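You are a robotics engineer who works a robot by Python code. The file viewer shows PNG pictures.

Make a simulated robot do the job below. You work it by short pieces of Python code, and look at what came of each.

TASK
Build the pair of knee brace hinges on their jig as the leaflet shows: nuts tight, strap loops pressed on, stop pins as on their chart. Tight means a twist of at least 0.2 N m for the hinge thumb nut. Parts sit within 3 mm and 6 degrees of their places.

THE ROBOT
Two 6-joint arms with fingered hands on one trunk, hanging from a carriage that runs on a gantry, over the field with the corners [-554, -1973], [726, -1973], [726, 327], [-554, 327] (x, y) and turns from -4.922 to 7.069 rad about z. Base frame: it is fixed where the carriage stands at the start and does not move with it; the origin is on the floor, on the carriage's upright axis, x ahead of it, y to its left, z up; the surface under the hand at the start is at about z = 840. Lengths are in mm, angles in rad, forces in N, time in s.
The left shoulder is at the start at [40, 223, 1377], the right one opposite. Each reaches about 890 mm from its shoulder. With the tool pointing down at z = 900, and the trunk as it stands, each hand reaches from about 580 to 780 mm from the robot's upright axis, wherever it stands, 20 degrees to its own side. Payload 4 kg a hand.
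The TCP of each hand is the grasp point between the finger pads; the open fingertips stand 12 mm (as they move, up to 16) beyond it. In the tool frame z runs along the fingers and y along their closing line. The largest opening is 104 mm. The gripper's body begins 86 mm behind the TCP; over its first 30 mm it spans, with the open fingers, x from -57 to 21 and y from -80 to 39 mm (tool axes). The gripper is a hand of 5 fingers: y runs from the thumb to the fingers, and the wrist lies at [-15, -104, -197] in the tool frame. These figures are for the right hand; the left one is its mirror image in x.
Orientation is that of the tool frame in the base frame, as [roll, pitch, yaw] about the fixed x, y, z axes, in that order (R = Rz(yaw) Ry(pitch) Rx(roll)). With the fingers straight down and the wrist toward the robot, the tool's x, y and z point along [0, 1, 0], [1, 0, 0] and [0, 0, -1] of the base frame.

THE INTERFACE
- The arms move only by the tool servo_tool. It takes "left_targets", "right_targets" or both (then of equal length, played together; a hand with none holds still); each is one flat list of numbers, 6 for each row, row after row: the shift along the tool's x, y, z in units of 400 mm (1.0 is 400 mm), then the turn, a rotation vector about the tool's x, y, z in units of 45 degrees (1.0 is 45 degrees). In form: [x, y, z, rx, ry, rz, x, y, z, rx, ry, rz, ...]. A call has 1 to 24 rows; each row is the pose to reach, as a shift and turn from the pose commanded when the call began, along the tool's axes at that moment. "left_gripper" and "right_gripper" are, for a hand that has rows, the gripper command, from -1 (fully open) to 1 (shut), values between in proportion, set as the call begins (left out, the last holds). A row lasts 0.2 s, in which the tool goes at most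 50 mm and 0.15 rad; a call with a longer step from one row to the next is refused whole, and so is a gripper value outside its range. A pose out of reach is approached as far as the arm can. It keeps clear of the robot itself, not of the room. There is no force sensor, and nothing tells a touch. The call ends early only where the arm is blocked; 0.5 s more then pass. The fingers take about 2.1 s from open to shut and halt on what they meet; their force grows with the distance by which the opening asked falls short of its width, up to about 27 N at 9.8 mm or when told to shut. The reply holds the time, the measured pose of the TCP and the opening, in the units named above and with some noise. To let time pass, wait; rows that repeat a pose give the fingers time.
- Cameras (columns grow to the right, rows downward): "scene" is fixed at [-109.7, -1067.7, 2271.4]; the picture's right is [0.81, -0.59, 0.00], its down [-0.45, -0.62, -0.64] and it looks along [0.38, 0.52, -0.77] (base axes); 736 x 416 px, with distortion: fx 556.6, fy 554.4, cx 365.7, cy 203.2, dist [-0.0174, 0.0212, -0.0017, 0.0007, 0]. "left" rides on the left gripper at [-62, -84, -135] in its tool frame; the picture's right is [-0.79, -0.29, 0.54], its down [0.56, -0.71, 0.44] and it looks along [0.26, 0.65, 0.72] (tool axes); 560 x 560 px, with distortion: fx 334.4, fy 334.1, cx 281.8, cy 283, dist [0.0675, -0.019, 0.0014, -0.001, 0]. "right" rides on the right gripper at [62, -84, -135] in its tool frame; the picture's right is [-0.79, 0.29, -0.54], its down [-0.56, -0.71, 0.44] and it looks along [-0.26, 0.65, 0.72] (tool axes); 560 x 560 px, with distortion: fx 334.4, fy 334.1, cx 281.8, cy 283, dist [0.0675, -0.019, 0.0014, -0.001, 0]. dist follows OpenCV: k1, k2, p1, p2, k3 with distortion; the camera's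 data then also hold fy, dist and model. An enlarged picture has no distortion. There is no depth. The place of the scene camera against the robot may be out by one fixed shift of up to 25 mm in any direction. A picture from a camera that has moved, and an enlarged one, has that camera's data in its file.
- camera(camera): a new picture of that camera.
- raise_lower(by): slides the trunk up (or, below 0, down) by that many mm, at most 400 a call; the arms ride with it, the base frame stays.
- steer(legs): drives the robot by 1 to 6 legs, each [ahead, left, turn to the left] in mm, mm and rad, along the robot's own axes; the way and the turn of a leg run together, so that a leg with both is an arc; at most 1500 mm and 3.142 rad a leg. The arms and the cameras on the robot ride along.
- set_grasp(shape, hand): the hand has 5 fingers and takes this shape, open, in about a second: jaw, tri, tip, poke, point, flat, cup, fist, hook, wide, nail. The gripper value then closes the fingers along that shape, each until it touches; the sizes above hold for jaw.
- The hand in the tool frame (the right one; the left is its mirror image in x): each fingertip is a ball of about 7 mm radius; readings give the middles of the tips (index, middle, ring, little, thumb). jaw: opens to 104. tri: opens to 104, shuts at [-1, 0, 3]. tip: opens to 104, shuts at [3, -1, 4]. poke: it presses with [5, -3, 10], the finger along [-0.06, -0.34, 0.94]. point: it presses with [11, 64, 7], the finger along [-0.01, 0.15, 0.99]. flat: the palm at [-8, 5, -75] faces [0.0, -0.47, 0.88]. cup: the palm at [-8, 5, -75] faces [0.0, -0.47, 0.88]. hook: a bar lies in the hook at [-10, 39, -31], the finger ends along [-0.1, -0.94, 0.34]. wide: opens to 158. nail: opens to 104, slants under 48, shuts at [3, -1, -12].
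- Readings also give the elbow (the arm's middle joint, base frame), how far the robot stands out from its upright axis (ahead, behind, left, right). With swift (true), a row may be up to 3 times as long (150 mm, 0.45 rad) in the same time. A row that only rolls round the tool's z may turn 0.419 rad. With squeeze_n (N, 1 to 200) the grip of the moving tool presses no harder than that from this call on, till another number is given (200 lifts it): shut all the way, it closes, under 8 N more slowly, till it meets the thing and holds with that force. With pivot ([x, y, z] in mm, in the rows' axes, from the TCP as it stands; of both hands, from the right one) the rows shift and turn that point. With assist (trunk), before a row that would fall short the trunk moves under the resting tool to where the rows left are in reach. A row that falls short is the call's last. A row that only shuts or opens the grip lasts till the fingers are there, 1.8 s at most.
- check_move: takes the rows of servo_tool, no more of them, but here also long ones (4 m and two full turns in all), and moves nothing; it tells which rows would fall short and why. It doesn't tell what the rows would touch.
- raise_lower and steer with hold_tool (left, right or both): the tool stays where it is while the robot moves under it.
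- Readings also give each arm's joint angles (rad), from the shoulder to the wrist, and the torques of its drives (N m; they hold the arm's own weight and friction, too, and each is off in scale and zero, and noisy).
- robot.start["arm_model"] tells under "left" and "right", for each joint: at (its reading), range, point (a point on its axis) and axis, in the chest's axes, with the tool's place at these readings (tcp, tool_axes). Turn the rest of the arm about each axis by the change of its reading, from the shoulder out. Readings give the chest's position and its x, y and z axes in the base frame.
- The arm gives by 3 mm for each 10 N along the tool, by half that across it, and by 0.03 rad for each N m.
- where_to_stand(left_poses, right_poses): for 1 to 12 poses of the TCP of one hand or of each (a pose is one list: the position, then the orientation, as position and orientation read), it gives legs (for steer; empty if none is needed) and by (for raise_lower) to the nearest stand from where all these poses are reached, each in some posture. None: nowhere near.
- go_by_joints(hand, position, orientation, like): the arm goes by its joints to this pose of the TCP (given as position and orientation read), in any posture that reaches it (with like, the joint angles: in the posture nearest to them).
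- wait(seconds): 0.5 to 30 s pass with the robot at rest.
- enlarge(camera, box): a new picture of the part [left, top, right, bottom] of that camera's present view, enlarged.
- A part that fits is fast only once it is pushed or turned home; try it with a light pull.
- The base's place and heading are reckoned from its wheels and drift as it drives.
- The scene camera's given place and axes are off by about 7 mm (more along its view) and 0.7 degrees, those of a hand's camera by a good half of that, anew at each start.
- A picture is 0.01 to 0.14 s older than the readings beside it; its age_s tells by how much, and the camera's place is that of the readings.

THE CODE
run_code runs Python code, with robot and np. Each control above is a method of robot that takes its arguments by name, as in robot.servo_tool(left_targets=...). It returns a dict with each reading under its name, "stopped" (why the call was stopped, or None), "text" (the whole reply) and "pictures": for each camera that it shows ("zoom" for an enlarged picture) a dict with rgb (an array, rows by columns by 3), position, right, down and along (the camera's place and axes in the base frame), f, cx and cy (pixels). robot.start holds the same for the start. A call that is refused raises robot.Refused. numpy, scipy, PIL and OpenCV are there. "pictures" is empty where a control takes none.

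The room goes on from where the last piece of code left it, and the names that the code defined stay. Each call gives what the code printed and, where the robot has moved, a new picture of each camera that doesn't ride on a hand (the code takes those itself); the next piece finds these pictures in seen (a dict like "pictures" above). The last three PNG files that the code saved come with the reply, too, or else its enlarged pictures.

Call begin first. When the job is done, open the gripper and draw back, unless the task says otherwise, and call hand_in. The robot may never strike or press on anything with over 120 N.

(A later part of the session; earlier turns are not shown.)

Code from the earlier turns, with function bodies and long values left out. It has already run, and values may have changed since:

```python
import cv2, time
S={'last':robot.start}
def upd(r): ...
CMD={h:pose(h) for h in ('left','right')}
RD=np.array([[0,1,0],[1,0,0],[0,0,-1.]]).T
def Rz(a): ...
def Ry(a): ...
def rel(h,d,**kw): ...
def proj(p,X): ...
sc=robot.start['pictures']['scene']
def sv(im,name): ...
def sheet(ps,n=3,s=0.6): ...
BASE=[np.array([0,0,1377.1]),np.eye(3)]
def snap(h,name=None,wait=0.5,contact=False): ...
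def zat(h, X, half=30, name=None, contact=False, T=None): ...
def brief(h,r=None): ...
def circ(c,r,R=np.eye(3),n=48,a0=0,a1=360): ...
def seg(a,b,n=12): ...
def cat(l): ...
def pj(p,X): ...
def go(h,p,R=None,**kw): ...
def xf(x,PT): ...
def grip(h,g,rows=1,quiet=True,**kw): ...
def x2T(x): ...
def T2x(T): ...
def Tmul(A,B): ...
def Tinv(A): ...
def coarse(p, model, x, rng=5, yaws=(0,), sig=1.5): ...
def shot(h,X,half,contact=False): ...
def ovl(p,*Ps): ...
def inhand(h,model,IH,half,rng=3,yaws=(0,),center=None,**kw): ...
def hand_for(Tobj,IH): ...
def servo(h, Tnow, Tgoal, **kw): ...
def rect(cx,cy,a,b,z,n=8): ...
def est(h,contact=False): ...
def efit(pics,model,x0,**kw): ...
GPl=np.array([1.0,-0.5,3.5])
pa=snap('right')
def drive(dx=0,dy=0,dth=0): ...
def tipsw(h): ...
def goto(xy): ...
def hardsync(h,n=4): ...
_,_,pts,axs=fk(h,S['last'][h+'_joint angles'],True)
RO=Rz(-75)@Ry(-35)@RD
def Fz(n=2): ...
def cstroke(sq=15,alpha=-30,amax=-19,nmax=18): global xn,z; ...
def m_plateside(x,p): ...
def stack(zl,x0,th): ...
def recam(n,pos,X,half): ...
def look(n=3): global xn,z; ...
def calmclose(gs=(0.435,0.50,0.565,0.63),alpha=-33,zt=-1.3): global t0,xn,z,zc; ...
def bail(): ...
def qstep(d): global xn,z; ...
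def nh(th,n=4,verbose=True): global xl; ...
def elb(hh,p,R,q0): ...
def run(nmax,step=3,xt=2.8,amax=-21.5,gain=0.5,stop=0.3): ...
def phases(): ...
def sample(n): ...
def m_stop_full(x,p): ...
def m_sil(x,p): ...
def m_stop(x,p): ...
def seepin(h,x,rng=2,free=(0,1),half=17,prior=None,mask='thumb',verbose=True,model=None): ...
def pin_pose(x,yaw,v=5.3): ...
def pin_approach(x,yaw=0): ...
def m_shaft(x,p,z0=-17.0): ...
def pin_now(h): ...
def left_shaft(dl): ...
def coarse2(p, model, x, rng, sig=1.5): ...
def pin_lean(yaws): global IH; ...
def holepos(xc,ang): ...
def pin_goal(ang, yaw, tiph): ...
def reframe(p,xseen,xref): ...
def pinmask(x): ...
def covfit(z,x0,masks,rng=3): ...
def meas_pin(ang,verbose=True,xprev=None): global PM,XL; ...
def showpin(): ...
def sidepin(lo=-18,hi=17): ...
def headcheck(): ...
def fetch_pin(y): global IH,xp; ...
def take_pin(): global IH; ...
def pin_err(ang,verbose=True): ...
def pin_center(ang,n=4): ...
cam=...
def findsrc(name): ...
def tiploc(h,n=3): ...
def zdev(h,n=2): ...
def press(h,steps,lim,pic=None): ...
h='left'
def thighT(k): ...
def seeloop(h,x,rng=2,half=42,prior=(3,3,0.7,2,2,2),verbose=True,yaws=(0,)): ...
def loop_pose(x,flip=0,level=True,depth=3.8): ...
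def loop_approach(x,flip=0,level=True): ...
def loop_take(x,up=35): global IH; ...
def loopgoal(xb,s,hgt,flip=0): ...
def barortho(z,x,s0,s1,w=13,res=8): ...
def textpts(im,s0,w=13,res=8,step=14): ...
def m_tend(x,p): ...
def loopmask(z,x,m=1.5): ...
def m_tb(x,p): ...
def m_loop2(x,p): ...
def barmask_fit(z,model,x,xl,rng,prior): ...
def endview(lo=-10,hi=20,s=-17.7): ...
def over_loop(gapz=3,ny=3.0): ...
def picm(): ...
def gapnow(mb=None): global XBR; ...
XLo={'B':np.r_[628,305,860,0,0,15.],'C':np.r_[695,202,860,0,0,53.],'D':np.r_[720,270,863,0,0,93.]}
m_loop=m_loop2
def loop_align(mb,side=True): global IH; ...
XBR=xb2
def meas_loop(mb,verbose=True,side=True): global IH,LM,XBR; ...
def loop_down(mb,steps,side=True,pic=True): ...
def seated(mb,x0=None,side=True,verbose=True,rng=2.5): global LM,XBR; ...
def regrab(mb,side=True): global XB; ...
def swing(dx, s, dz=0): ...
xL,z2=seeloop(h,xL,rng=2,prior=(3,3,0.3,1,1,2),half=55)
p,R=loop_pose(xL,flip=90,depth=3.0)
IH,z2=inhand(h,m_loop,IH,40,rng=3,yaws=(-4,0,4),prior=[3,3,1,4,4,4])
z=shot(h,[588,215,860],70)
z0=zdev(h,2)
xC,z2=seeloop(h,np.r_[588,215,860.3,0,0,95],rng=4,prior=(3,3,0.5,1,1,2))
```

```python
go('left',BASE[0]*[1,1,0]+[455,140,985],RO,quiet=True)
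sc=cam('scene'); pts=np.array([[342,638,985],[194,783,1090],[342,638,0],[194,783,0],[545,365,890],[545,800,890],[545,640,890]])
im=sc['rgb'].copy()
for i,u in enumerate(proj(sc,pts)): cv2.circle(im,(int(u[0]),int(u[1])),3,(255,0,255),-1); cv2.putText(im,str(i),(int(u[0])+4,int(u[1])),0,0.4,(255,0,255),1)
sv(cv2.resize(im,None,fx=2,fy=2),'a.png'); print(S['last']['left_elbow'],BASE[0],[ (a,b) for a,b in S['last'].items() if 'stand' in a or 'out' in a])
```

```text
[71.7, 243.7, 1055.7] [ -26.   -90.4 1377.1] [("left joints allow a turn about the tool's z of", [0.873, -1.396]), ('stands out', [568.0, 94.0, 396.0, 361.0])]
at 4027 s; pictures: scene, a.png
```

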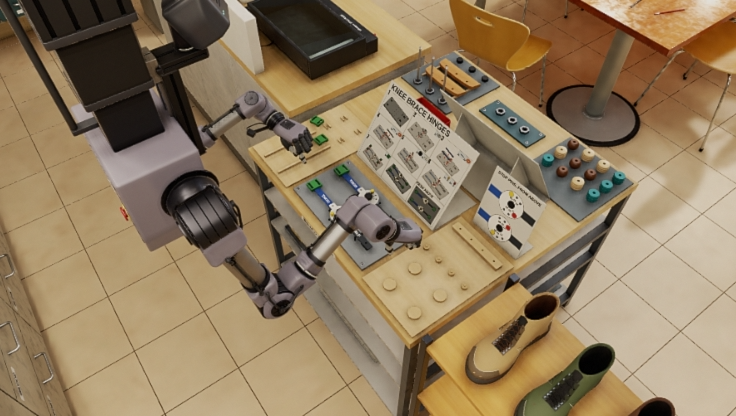

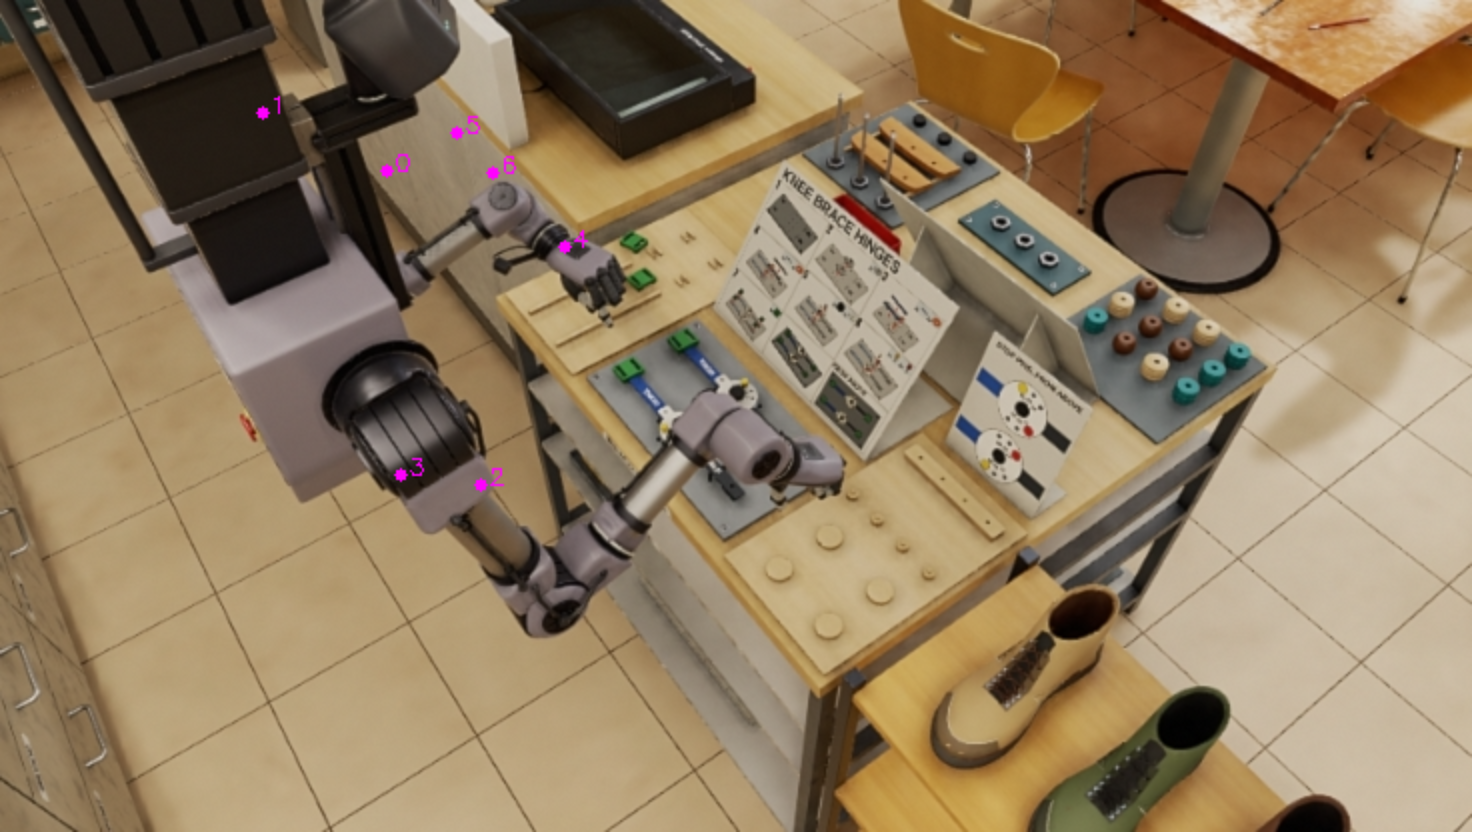

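```python
goto([-25,196]); drive(0,0,np.radians(30)); hardsync('right',3); hardsync('left',2)
h='right'; GPl_left=GPl.copy(); GPl=np.array([-1.0,-0.5,3.5])
print(CMD['right'][0],S['last']['left_position'],S['last']['left_elbow'],S['last']['right_elbow'])
xL=np.r_[XLo['C'][:2],860.3,0,0,XLo['C'][5]]
p,R=loop_pose(xL); go(h,p+[0,0,60],R,quiet=True); upd(robot.wait(seconds=0.5))
xL,z1=seeloop(h,xL,rng=8,yaws=(-3,0,3),prior=(3,3,0.3,1,1,2),half=48)
zb=shot(h,XLo['B'][:3],60)
sv(np.hstack([z1['ov'],zb['rgb']]),'a.png')
```

```text
base [ -24.2  194.5 1377.1] -0.28
base [ -24.2  194.5 1377.1] 29.83
[559.156 183.061 984.08 ] [300.1, 543.1, 985.4] [-106.3, 526.2, 1053.4] [208.5, 22.2, 1045.6]
fit [587.83 214.87 860.24   0.11  -5.15  96.2 ] n 96 good 0.84 med 0.063
at 4036 s; pictures: scene, a.png
```

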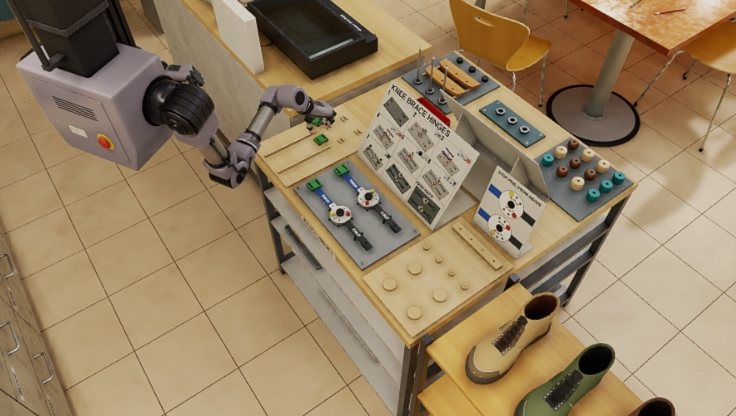

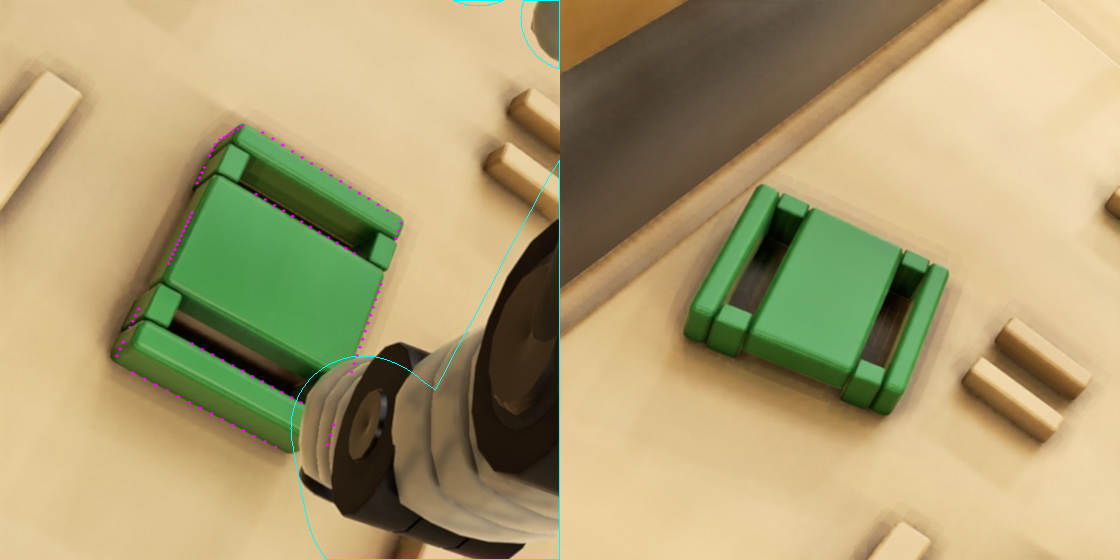

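```python
def seeloop(h,x,rng=2,half=42,prior=(3,3,0.4,0.1,0.1,2),verbose=True,yaws=(0,),level=True):
    z=shot(h,x[:3]-[0,0,3],half); best=None
    x=np.r_[x[:3],0,0,x[5]] if level else x
    xc=coarse(z,m_loop,x,rng=rng,yaws=yaws) if rng else x
    for d in ([0,0],[1.2,0],[-1.2,0],[0,1.2],[0,-1.2]):
        x1=efit([z],m_loop,xc+np.r_[d,0,0,0,0],search=(1.5,0.8,0.5,0.3),prior=list(prior),verbose=False,free=[0,1,2,5] if level else None)
        if best is None or S['q']>best[0]+0.01: best=(S['q'],x1)
    S['q'],x1=best
    if verbose: print('loop',x1.round(2),'q',round(S['q'],2))
    z['ov']=ovl(z,m_loop(x1,z)[0]); z['x']=x1; return x1,z
xL,z1=seeloop(h,np.r_[xL[:2],860.3,0,0,95],rng=4,yaws=(-2,0,2))
xL=loop_approach(xL)
```

```text
loop [587.71 216.27 860.25   0.     0.    94.26] q 0.85
loop [587.33 215.73 860.29   0.     0.    94.29] q 0.88
loop [587.62 215.88 860.49   0.     0.    94.57] q 0.89
loop [587.15 216.69 860.11   0.     0.    94.28] q 0.92
tips in loop frame [[  9.6 -35.4  -3.3]
 [ -9.3 -35.5  -3.4]
 [  0.2  36.   -2.7]]
right t 4040.2 cmd [588.  216.9 860.2] fk-cmd [ 0.1 -0.1 -0.3] [-0.   0.2 -0.1] w 56.8
at 4040 s; pictures: scene, a.png
```

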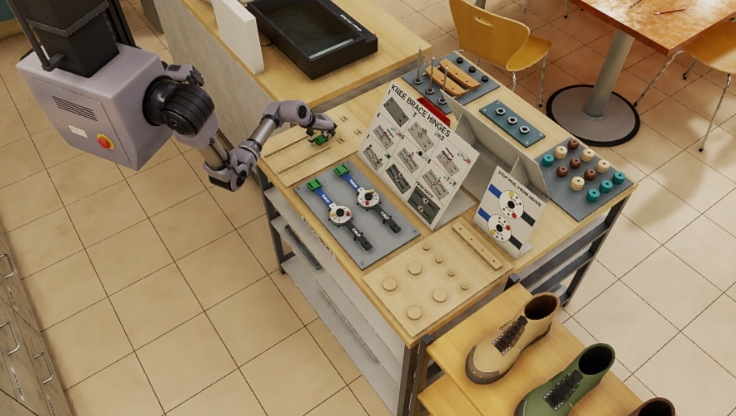

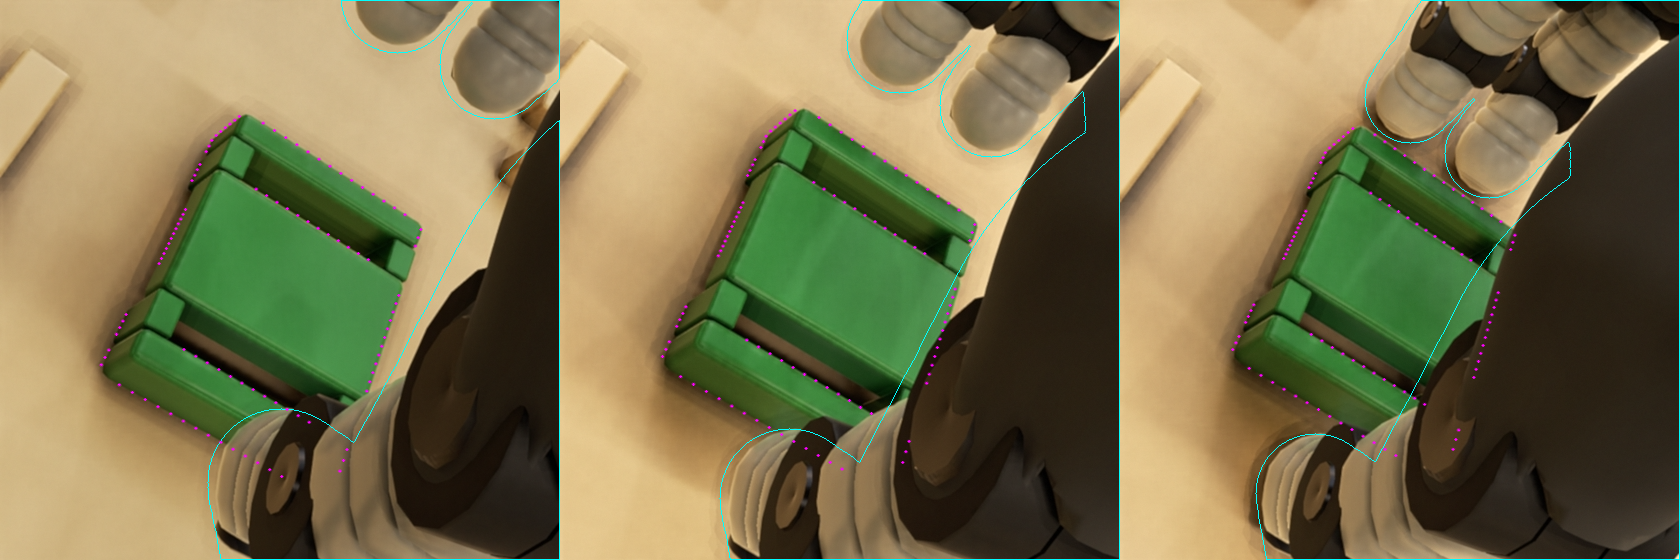

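```python
z2=loop_take(xL,up=40); sv(np.hstack([z2['ov'],z2['rgb']]),'a.png')
```

```text
grip 1.0 w 38.4 [[7.1, 25.1, 3.5], [-10.0, 26.4, 3.8], [-27.3, -6.1, -65.1], [-41.9, -8.3, -69.5], [0.1, -28.2, 3.1]]
fit [587.49 216.5  900.25  -0.86   0.61  93.84] n 57 good 0.95 med 0.027
in hand [-0.47 -0.58 -0.11] change [-0.33  0.33 -0.15] [-0.85 -0.61  0.44]
[[7.1, 25.1, 3.5], [-10.0, 26.4, 3.8], [-27.8, -5.3, -66.8], [-43.6, -6.6, -70.2], [0.1, -28.2, 3.1]]
at 4046 s; pictures: scene, a.png
```

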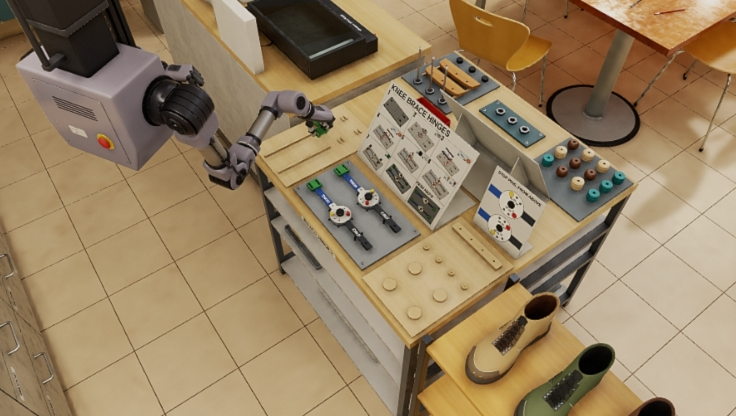

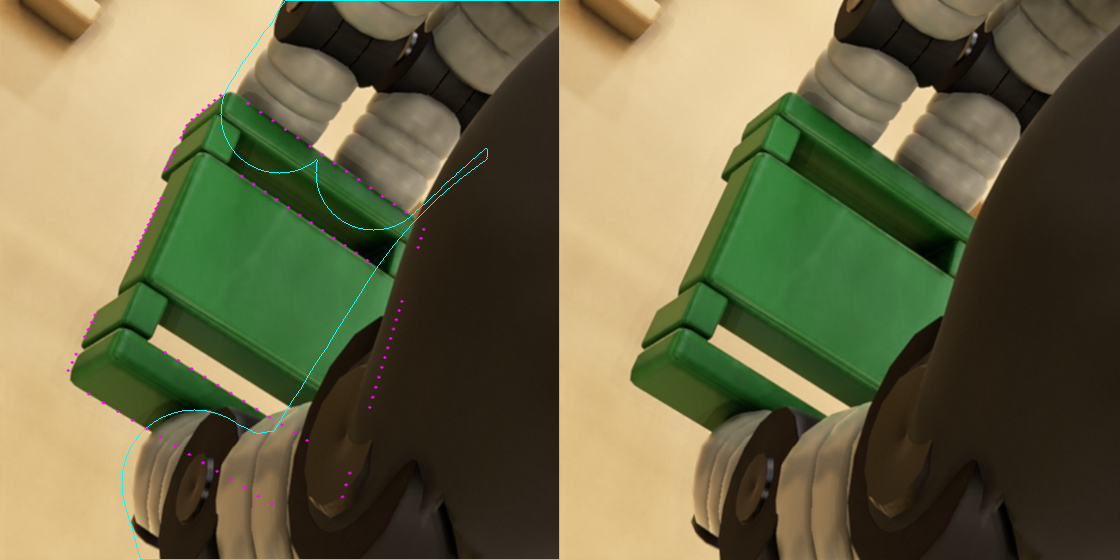

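```python
IH=(IH[0],IH[1]@Rz(180))
rel(h,[0,0,50],quiet=True,step=15)
th=np.arctan2(BASE[1][1,0],BASE[1][0,0]); drive(0,0,-th)
go(h,BASE[0]*[1,1,0]+[535,-280,950],RD,quiet=True)
goto([20,10]); hardsync(h,3)
ROL=Rz(-92)@Ry(-35)@RD
go('left',BASE[0]*[1,1,0]+[570,15,950],ROL,quiet=True); hardsync('left',2)
k=1; ob='left'
XB=np.r_[555.6,-260.5,869.8,0,0,-90.]
go(h,*hand_for(loopgoal(XB,45,30),IH),quiet=True); upd(robot.wait(seconds=0.5))
def m_cb0(x,p):
    w=9.9; return xf(x,cat([circ([0,0,0],3.14,n=20),seg([-80,w,0],[20,w,0],36),seg([-80,-w,0],[20,-w,0],36),seg([CE,-7,0],[CE,7,0],8)]))
CE=21.9
xl=T2x(Tmul(est(h),IH)); c,R=x2T(XB)
z=loopmask(shot(h,c+R@[-28,0,0],58),xl)
xb=efit([z],m_cb0,coarse(z,m_cb0,XB,rng=8,yaws=(-1.5,0,1.5)),search=(1.5,1,0.6,0.3),prior=[3,3,1,0.3,0.3,2])
zr=zat(ob,xb[:3]+[0,0,3],34)
sv(np.hstack([ovl(z,m_cb0(xb,z)[0]),ovl(zr,m_cb0(xb,zr)[0])]),'a.png'); sv(barortho(z,xb,-95,30),'b.png')
```

```text
base [ -24.2  194.5 1377.1] -0.21
base [  20.2    8.  1377.1] -0.09
fit [ 557.2  -259.92  870.58    0.01    0.02  -89.41] n 100 good 0.88 med 0.051
at 4059 s; pictures: scene, a.png, b.png
```

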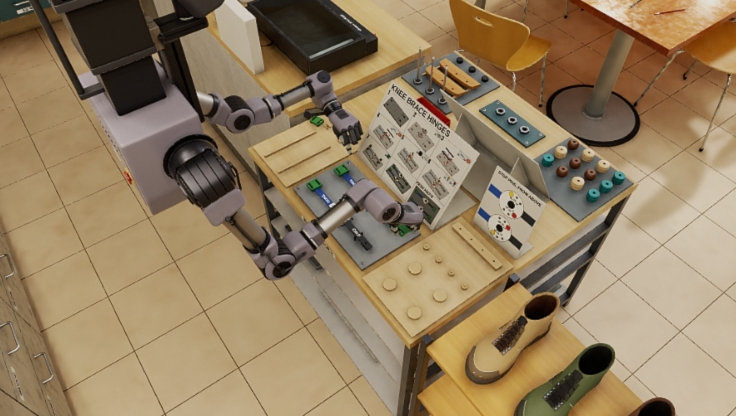

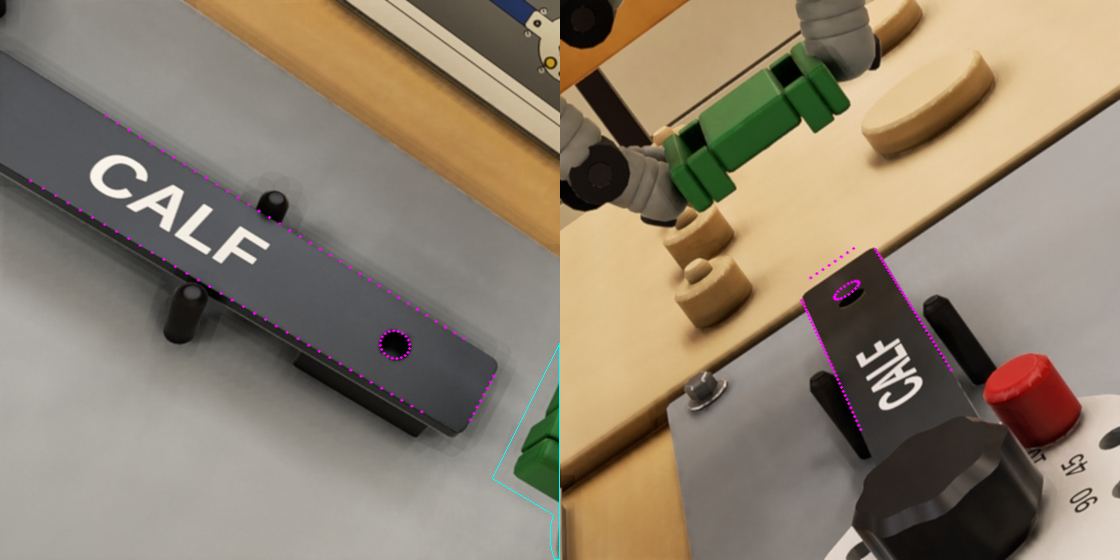

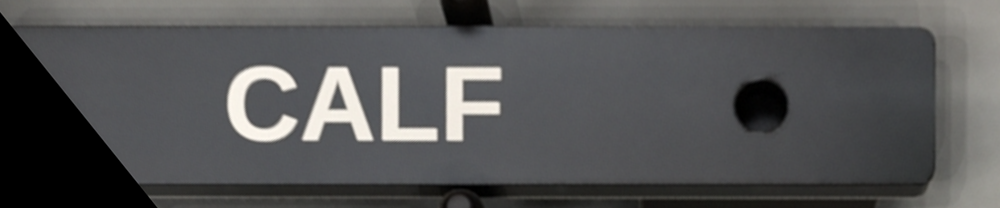

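```python
TC=textpts(barortho(z,xb,-75,-25),-75); print(TC[0].min(0),TC[0].max(0),len(TC[0]))
def m_cb(x,p):
    w=9.9; return xf(x,cat([circ([0,0,0],3.14,n=20),seg([-75,w,0],[-43,w,0],12),seg([-30,w,0],[20,w,0],20),seg([-75,-w,0],[-43,-w,0],12),seg([-30,-w,0],[20,-w,0],20),seg([21.7,-7,0],[21.7,7,0],8),TC]))
xb=efit([z],m_cb,xb,search=(1,0.6,0.3),prior=[3,3,1,0.3,0.3,2]); XB=np.r_[xb[:3],0,0,xb[5]]
for nm in ('meas_loop','seated','endview'):
    src=findsrc(nm)[-1][1] if nm!='endview' else findsrc(nm)[0][1]
    cands=sorted(findsrc(nm),key=lambda t:int(t[0][4:])); src=cands[-1][1].replace("zat('right'","zat(ob"); exec(src)
def obs_init(mb):
    global XBR
    xl=T2x(Tmul(est(h),IH)); zr=zat(ob,XB[:3]+[0,0,3],34); zr['mask']=np.full((560,560),255,np.uint8); q=loopmask(zr,xl,3); best=None
    for dx in (-1.5,0,1.5):
        for dz in (-2.5,-1.5,-0.5,0.5):
            x1=efit([q],mb,XB+[dx,0,dz,0,0,0],search=(1.2,0.6,0.3),prior=[3,1,3,0.1,0.1,1],verbose=False)
            if best is None or S['q']>best[0]: best=(S['q'],x1)
    XBR=best[1]; print('observer bar',XBR.round(2),round(best[0],2)); return ovl(q,mb(XBR,q)[0])
sv(np.hstack([ovl(z,m_cb(xb,z)[0]),obs_init(m_cb)]),'a.png')
```

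```text
[-66.594  -4.624   0.   ] [-33.375   4.781   0.   ] 65
fit [ 557.03 -260.02  870.98   -0.11   -0.    -89.4 ] n 157 good 0.93 med 0.029
observer bar [ 557.11 -255.95  869.81    0.      0.14  -89.67] 0.97
at 4059 s; pictures: a.png
```

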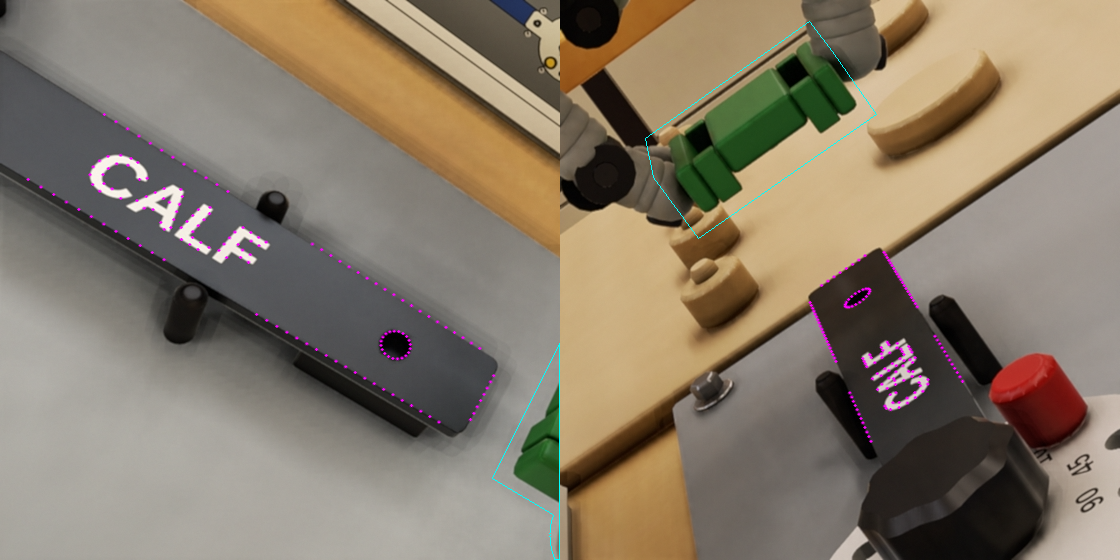

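```python
MB=dict(dir=1,half=50)
go(h,*hand_for(loopgoal(XB,0,22),IH),quiet=True,step=15); go(h,*hand_for(loopgoal(XB,0,8),IH),quiet=True,step=6); upd(robot.wait(seconds=0.5))
r=meas_loop(m_cb); IH=LM['IH']; r=meas_loop(m_cb); sv(endview(),'b.png'); sv(LM['ov'],'a.png')
```

```text
loop-in-bar [-0.1  -0.72 18.54 -1.07 -0.26 -0.57] prior [ 0.45  0.18 16.71  0.05 -0.   -0.11] q 0.91 1.0 0.93 IH [ 0.11 -1.51 -1.92] bar [-0.1  0.4 -0.4]
loop-in-bar [-0.1  -0.72 18.54 -1.1  -0.26 -0.57] prior [-0.1  -0.71 18.53 -1.08 -0.26 -0.57] q 0.91 1.0 0.94 IH [ 0.11 -1.51 -1.93] bar [-0.1  0.4 -0.4]
at 4062 s; pictures: scene, b.png, a.png
```

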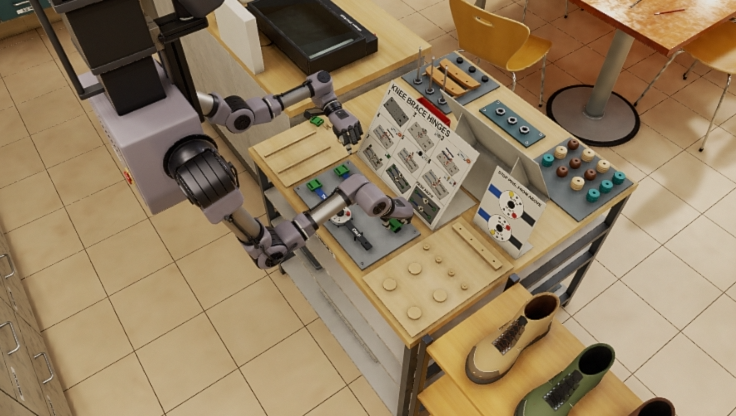

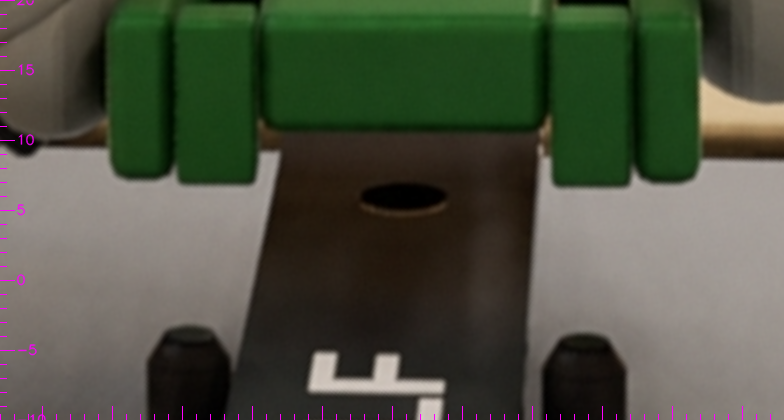

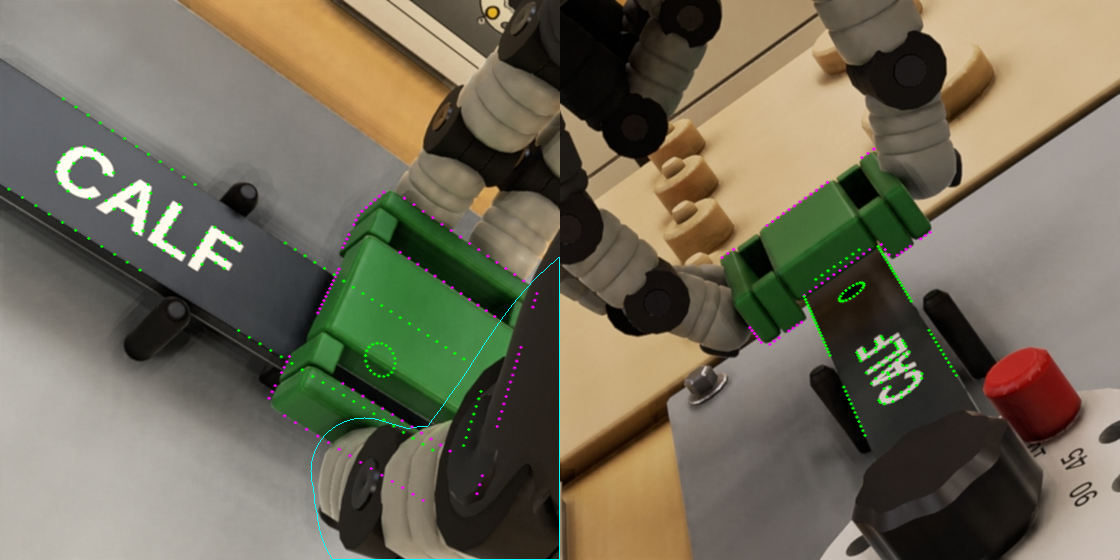

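```python
def loop_center(mb):
    x=LM['x']; Tn=Tmul(x2T(XB),x2T(T2x(Tmul(Tinv(x2T(XB)),x2T(x)))*[1,1,1,0.6,0.6,1]))
    servo(h,Tn,(XB[:3]+[0,0,13.6],Rz(XB[5])),quiet=True,step=2.5); upd(robot.wait(seconds=0.7))
    for i in range(4):
        r=meas_loop(mb); assert LM['q']>0.7
        if np.abs(r[:2]).max()<0.35: return r
        rel(h,-0.7*Rz(XB[5])@[r[0],r[1],0],quiet=True); upd(robot.wait(seconds=0.7))
    raise RuntimeError('not centred')
r=loop_center(m_cb)
r,ims=loop_down(m_cb,[r[2]-12,1.5,1.3,1,1,1]); sv(sheet(ims,2,1),'b.png'); sv(LM['ov'],'a.png')
```

```text
loop-in-bar [-1.07 -0.1  13.94 -0.69  0.07 -0.2 ] prior [-1.03  0.01 13.76 -0.52 -0.06 -0.18] q 0.85 0.99 0.95 IH [ 0.14 -1.61 -2.1 ] bar [-0.1 -0.5 -0.5]
loop-in-bar [ 0.3   0.11 13.89 -0.6   0.09 -0.2 ] prior [ 0.38  0.17 13.79 -0.5  -0.06 -0.19] q 0.87 0.99 0.94 IH [ 0.18 -1.57 -2.01] bar [-0.2  0.1 -0.5]
right t 4065.5 cmd [ 558.4 -260.4  880.5] fk-cmd [ 0.1 -0.1 -1.3] [ 0.1  0.3 -0.3] w 37.7  
loop-in-bar [ 0.14  0.17 11.69 -0.62  0.   -0.62] prior [ 0.37  0.18 11.69 -0.54 -0.07 -0.19] q 0.85 1.0 0.97 IH [ 0.33 -1.51 -1.92] bar [-0.3  0.  -0.5]
right t 4066.7 cmd [ 558.4 -260.4  879. ] fk-cmd [-0.1 -0.1 -1.5] [ 0.1  0.4 -0.3] w 36.3  
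loop-in-bar [ 0.13  0.35 10.08 -1.11 -0.17 -0.82] prior [ 0.34  0.06 10.02 -0.59 -0.09 -0.18] q 0.84 1.0 0.92 IH [ 0.31 -1.22 -1.98] bar [-0.2  0.  -0.3]
right t 4068.0 cmd [ 558.4 -260.4  877.7] fk-cmd [ 0.3 -0.5 -0.6] [ 0.   0.3 -0.3] w 35.1  
loop-in-bar [ 0.22  0.34  8.99 -1.74  0.31  0.12] prior [ 0.03  0.12  8.95 -0.52 -0.07 -0.17] q 0.8 1.0 0.94 IH [-0.09 -1.29 -1.96] bar [-0.2 -0.4 -0.4]
right t 4069.1 cmd [ 558.4 -260.4  876.7] fk-cmd [ 0.6  0.6 -0.2] [ 0.1  0.2 -0.3] w 35.2  
loop-in-bar [ 0.06  0.35  8.64 -1.52 -0.47 -0.08] prior [ 0.07  0.21  8.39 -0.5  -0.05 -0.13] q 0.84 1.0 0.97 IH [ 0.11 -1.37 -2.17] bar [-0.2 -0.2 -0.8]
right t 4070.0 cmd [ 558.4 -260.4  875.7] fk-cmd [0.5 0.6 0.5] [ 0.1  0.1 -0.3] w 35.2  
loop-in-bar [-0.14 -0.04  8.62 -0.82 -0.54 -0.09] prior [-0.11 -0.06  8.56 -0.45 -0.06 -0.12] q 0.86 1.0 0.97 IH [ 0.14 -1.49 -1.98] bar [ 0.  -0.3 -1.9]
at 4070 s; pictures: scene, b.png, a.png
```

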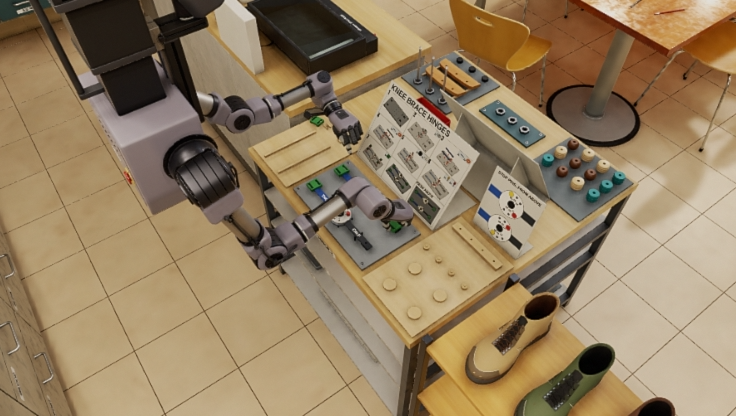

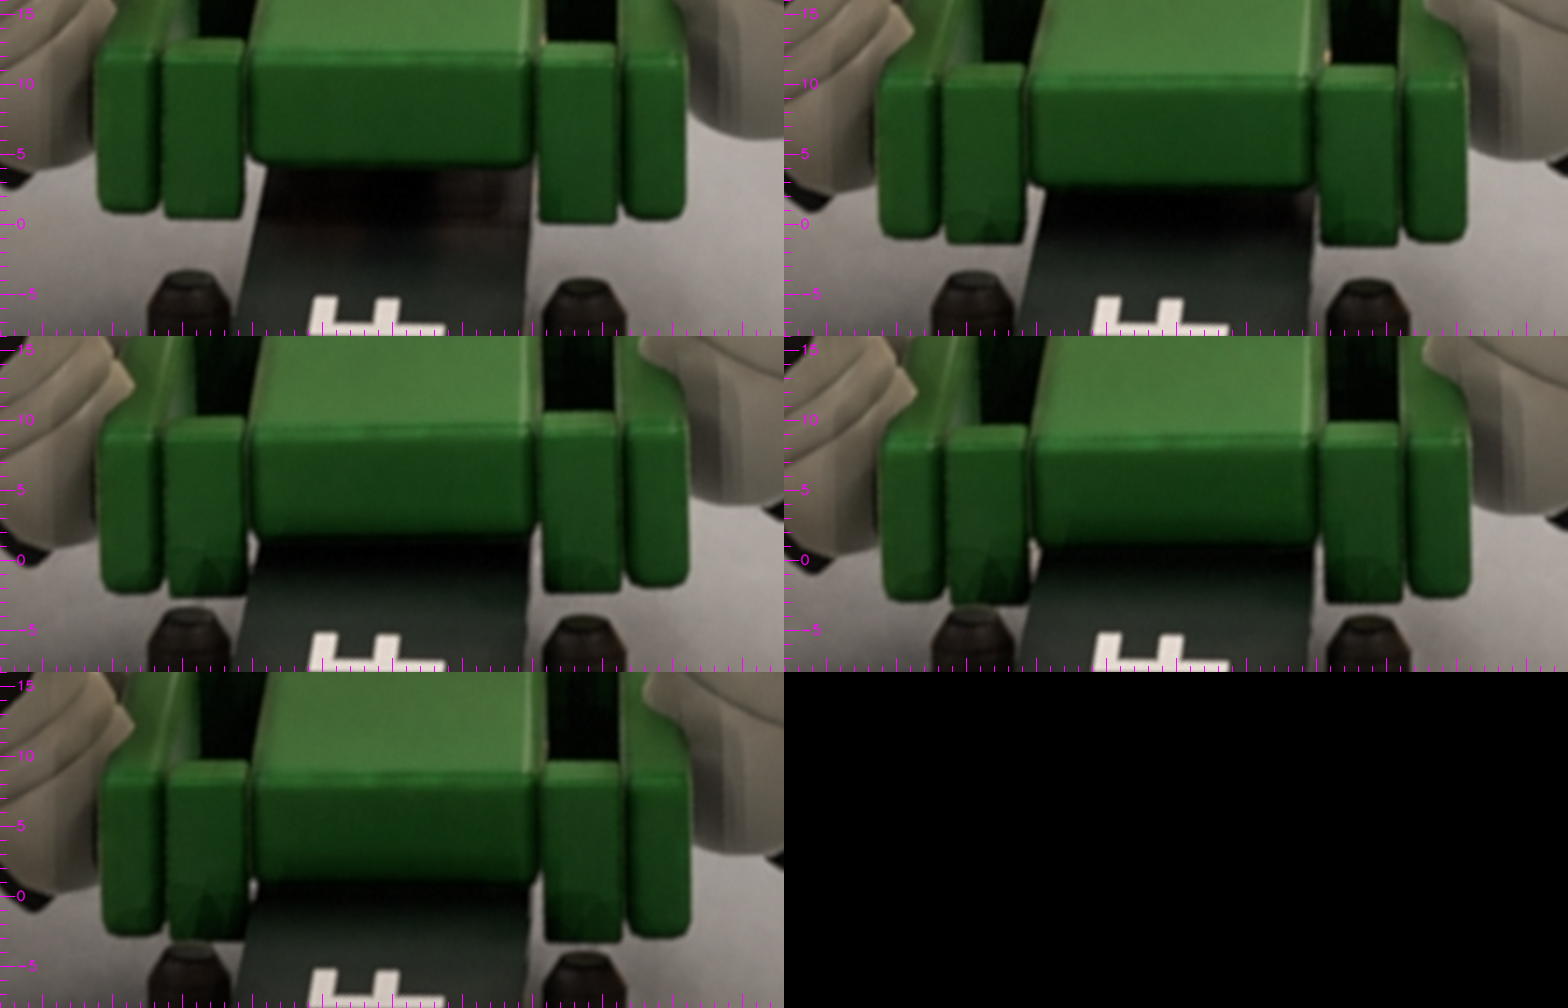

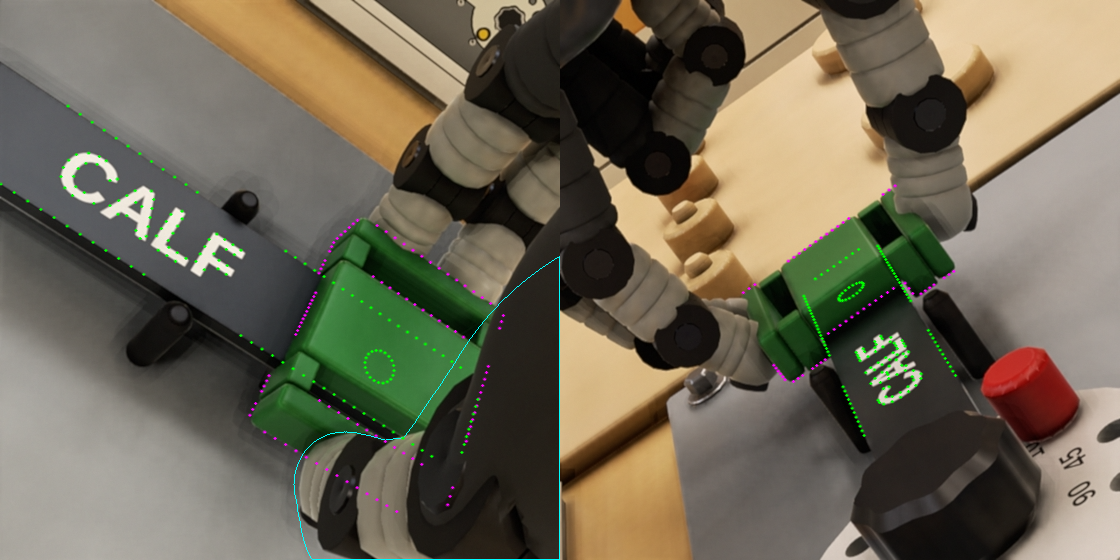

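```python
grip(h,0.0,squeeze_n=200); e1=endview(-8,16); rel(h,[0,0,38],step=6,quiet=True)
upd(robot.set_grasp(shape='poke',hand=h)); grip(h,1.0,squeeze_n=200); BL=tiploc(h); print(BL)
r=seated(m_cb); sv(LM['ov'],'a.png')
over_loop(ny=3.5); sv(np.vstack([e1,endview(-8,24)]),'b.png')
```

```text
[ 5.1 -0.5  2.7]
loop-in-bar [-0.05  0.09  8.59 -0.22 -0.6   0.32] q 0.82 0.96 0.97 bar [ 556.9 -260.5  871.1    0.    -0.   -89.3]
at 4080 s; pictures: scene, a.png, b.png
```

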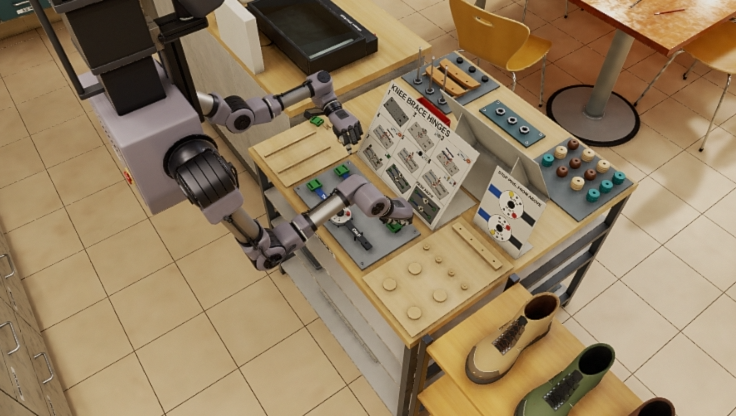

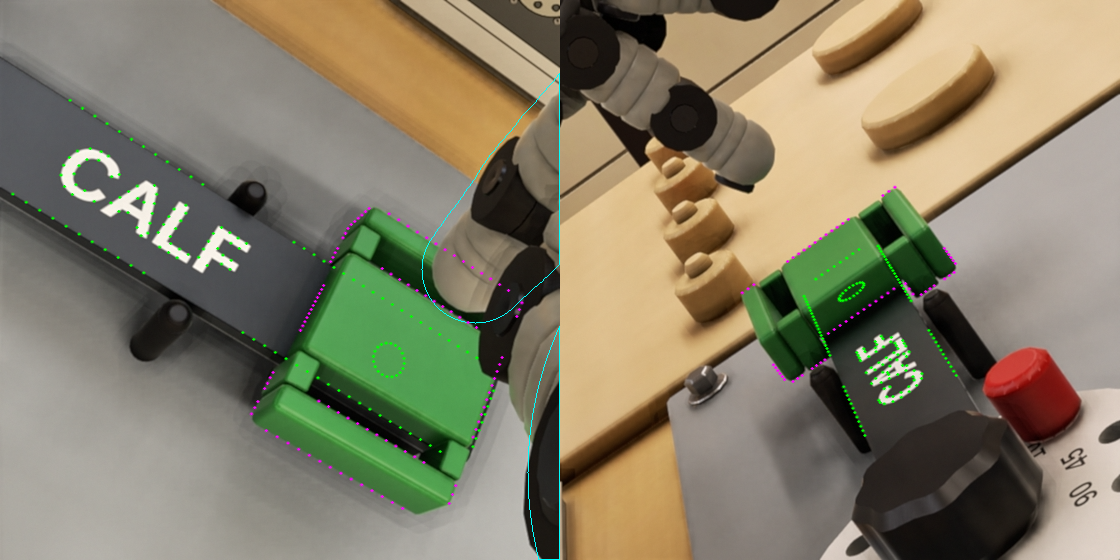

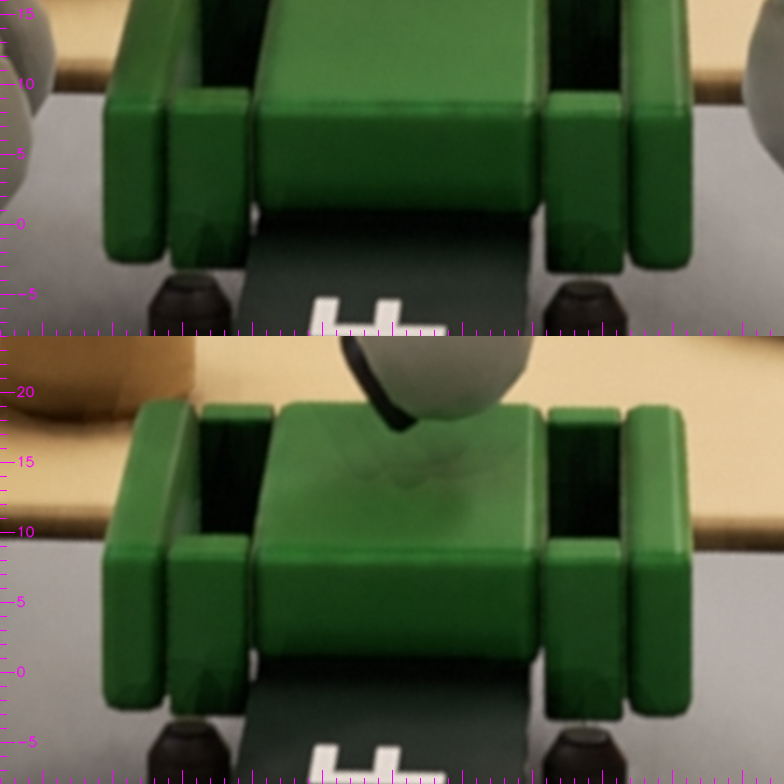

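```python
i0=endview(-8,20)
tot,ims=press(h,[4.5,2.5,2.5,2.5,2,1.5,1.5],10,lambda:endview(-8,20))
rel(h,[0,0,tot-3],step=1.5,quiet=True); i1=endview(-8,20); rel(h,[0,0,35],step=6,quiet=True); upd(robot.wait(seconds=0.5))
sv(sheet([i0,ims[2],ims[-1],i1],2,1),'b.png')
MB['follow']=1; r=seated(m_cb,rng=3); MB['follow']=0; sv(LM['ov'],'a.png')
```

```text
down 4.5 give 0.83 tip [5.1, -0.5, 2.7]
down 7.0 give 2.22 tip [4.9, -0.7, 3.1]
down 9.5 give 4.7 tip [4.8, -1.8, 3.1]
down 12.0 give 7.34 tip [5.3, -1.0, 3.0]
down 14.0 give 8.91 tip [4.6, -1.4, 1.8]
down 15.5 give 10.44 tip [4.6, -1.4, 1.8]
loop-in-bar [-0.08  0.06  8.56 -0.55 -0.6   0.44] q 0.92 0.96 0.94 bar [ 555.3 -260.7  870.6    0.     0.   -90.2]
at 4096 s; pictures: scene, b.png, a.png
```

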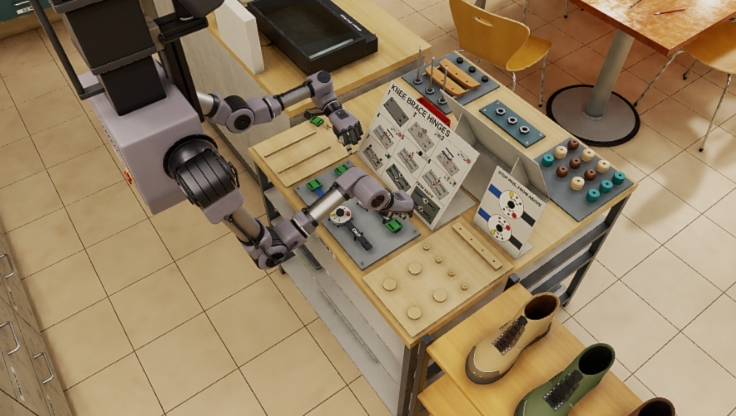

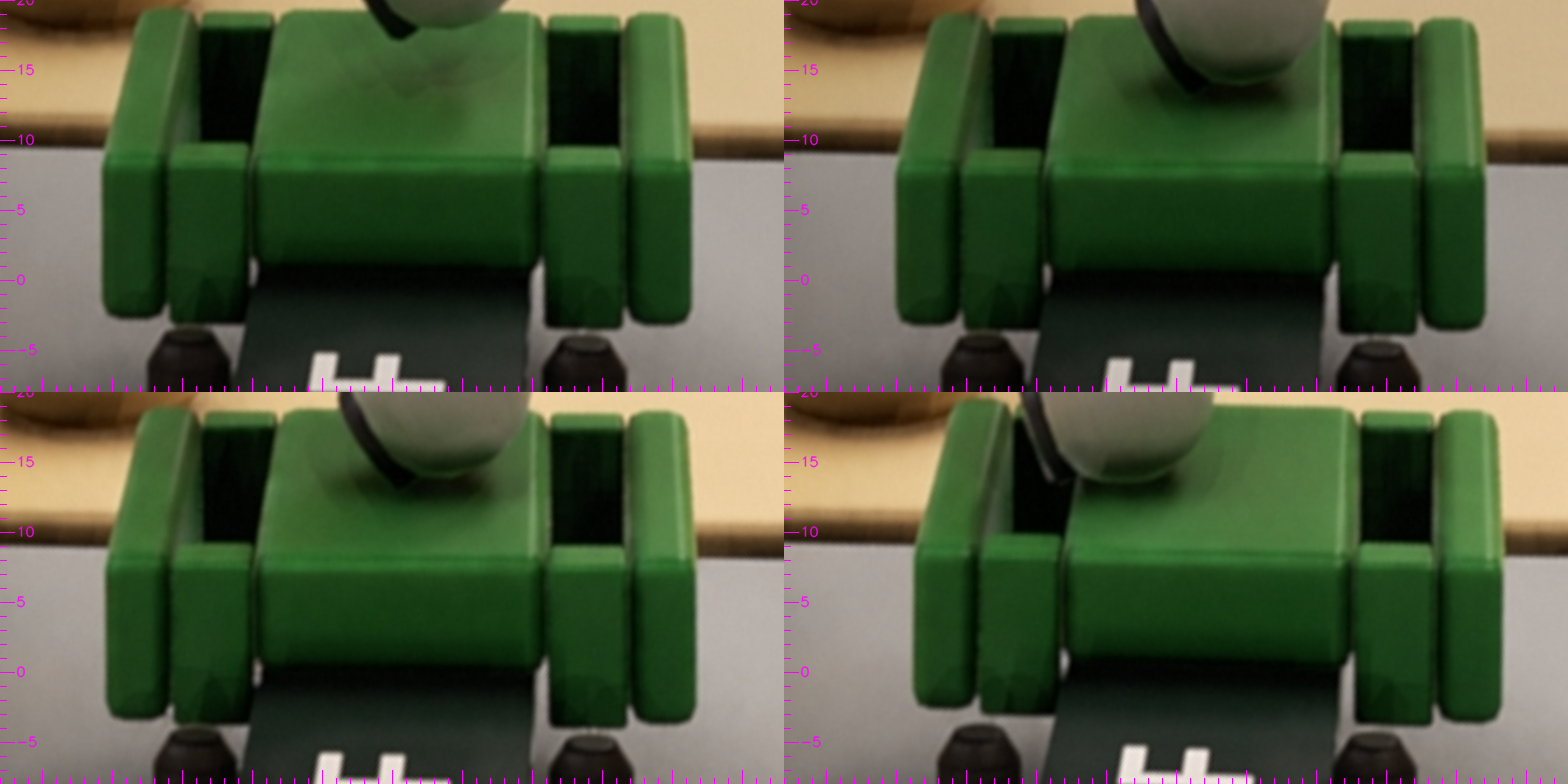

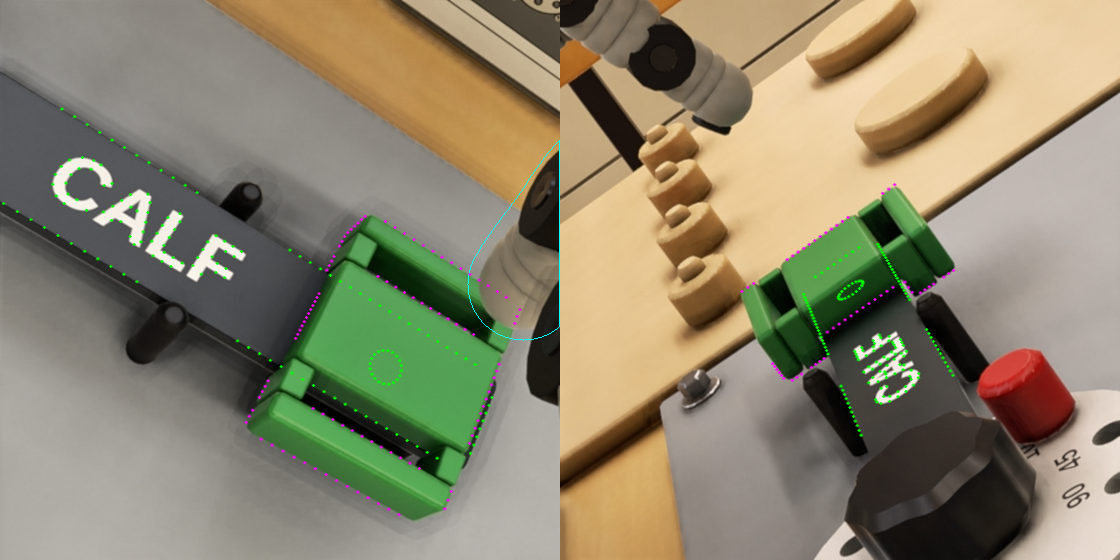

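```python
def regrab(mb,flip=180):
    global XB
    XB=np.r_[LM['xbl'][:2],XB[2],0,0,LM['xbl'][5]]
    upd(robot.set_grasp(shape='tri',hand=h)); grip(h,-0.05,squeeze_n=200)
    yl=XB[5]+r[5]
    p,R=loop_pose(np.r_[XB[:2],LM['xbl'][2]+8.3,0,0,yl],flip,depth=3.5); go(h,p+[0,0,14],R,quiet=True); upd(robot.wait(seconds=0.5))
    r1=seated(mb); xw=T2x(Tmul(Tmul(x2T(LM['xbl']),Tinv(x2T(XB))),x2T(LM['x'])))
    p,R=loop_pose(np.r_[xw[:2],LM['xbl'][2]+8.3,0,0,yl],flip,depth=3.5); go(h,p,R,quiet=True,step=4); upd(robot.wait(seconds=0.5))
    r1=seated(mb); xw=T2x(Tmul(Tmul(x2T(LM['xbl']),Tinv(x2T(XB))),x2T(LM['x']))); c,Rl=x2T(xw); print(((tipsw(h)-c)@Rl).round(1))
regrab(m_cb)
e0=endview(-12,18); grip(h,0.1,squeeze_n=200); grip(h,1.0,squeeze_n=6,quiet=False)
rel(h,[0.6,0,3.2],step=1,quiet=True); upd(robot.wait(seconds=0.7)); brief(h); e2=endview(-12,18)
sv(np.vstack([e0,e2]),'a.png')
```

```text
loop-in-bar [-0.2  -0.08  8.62 -0.88 -0.49  0.04] q 0.86 1.0 0.96 bar [ 555.6 -260.6  870.7   -0.    -0.   -90.1]
loop-in-bar [-0.2  -0.13  8.62 -0.8  -0.5  -0.06] q 0.8 1.0 0.93 bar [ 555.  -260.4  870.5    0.    -0.   -90. ]
[[-10.3  35.1  -3.9]
 [  9.7  36.5  -3.3]
 [ -0.7 -34.4  -2.8]]
grip 1.0 w 39.2 [[7.6, 25.5, 3.7], [-10.2, 27.3, 3.5], [-27.3, -4.8, -64.3], [-42.7, -8.2, -70.3], [-0.3, -28.5, 3.0]]
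right t 4109.1 cmd [ 556.7 -259.4  882.2] fk-cmd [ 0.2  1.2 -1.7] [-0.  -0.  -0.1] w 38.8
at 4109 s; pictures: scene, a.png
```

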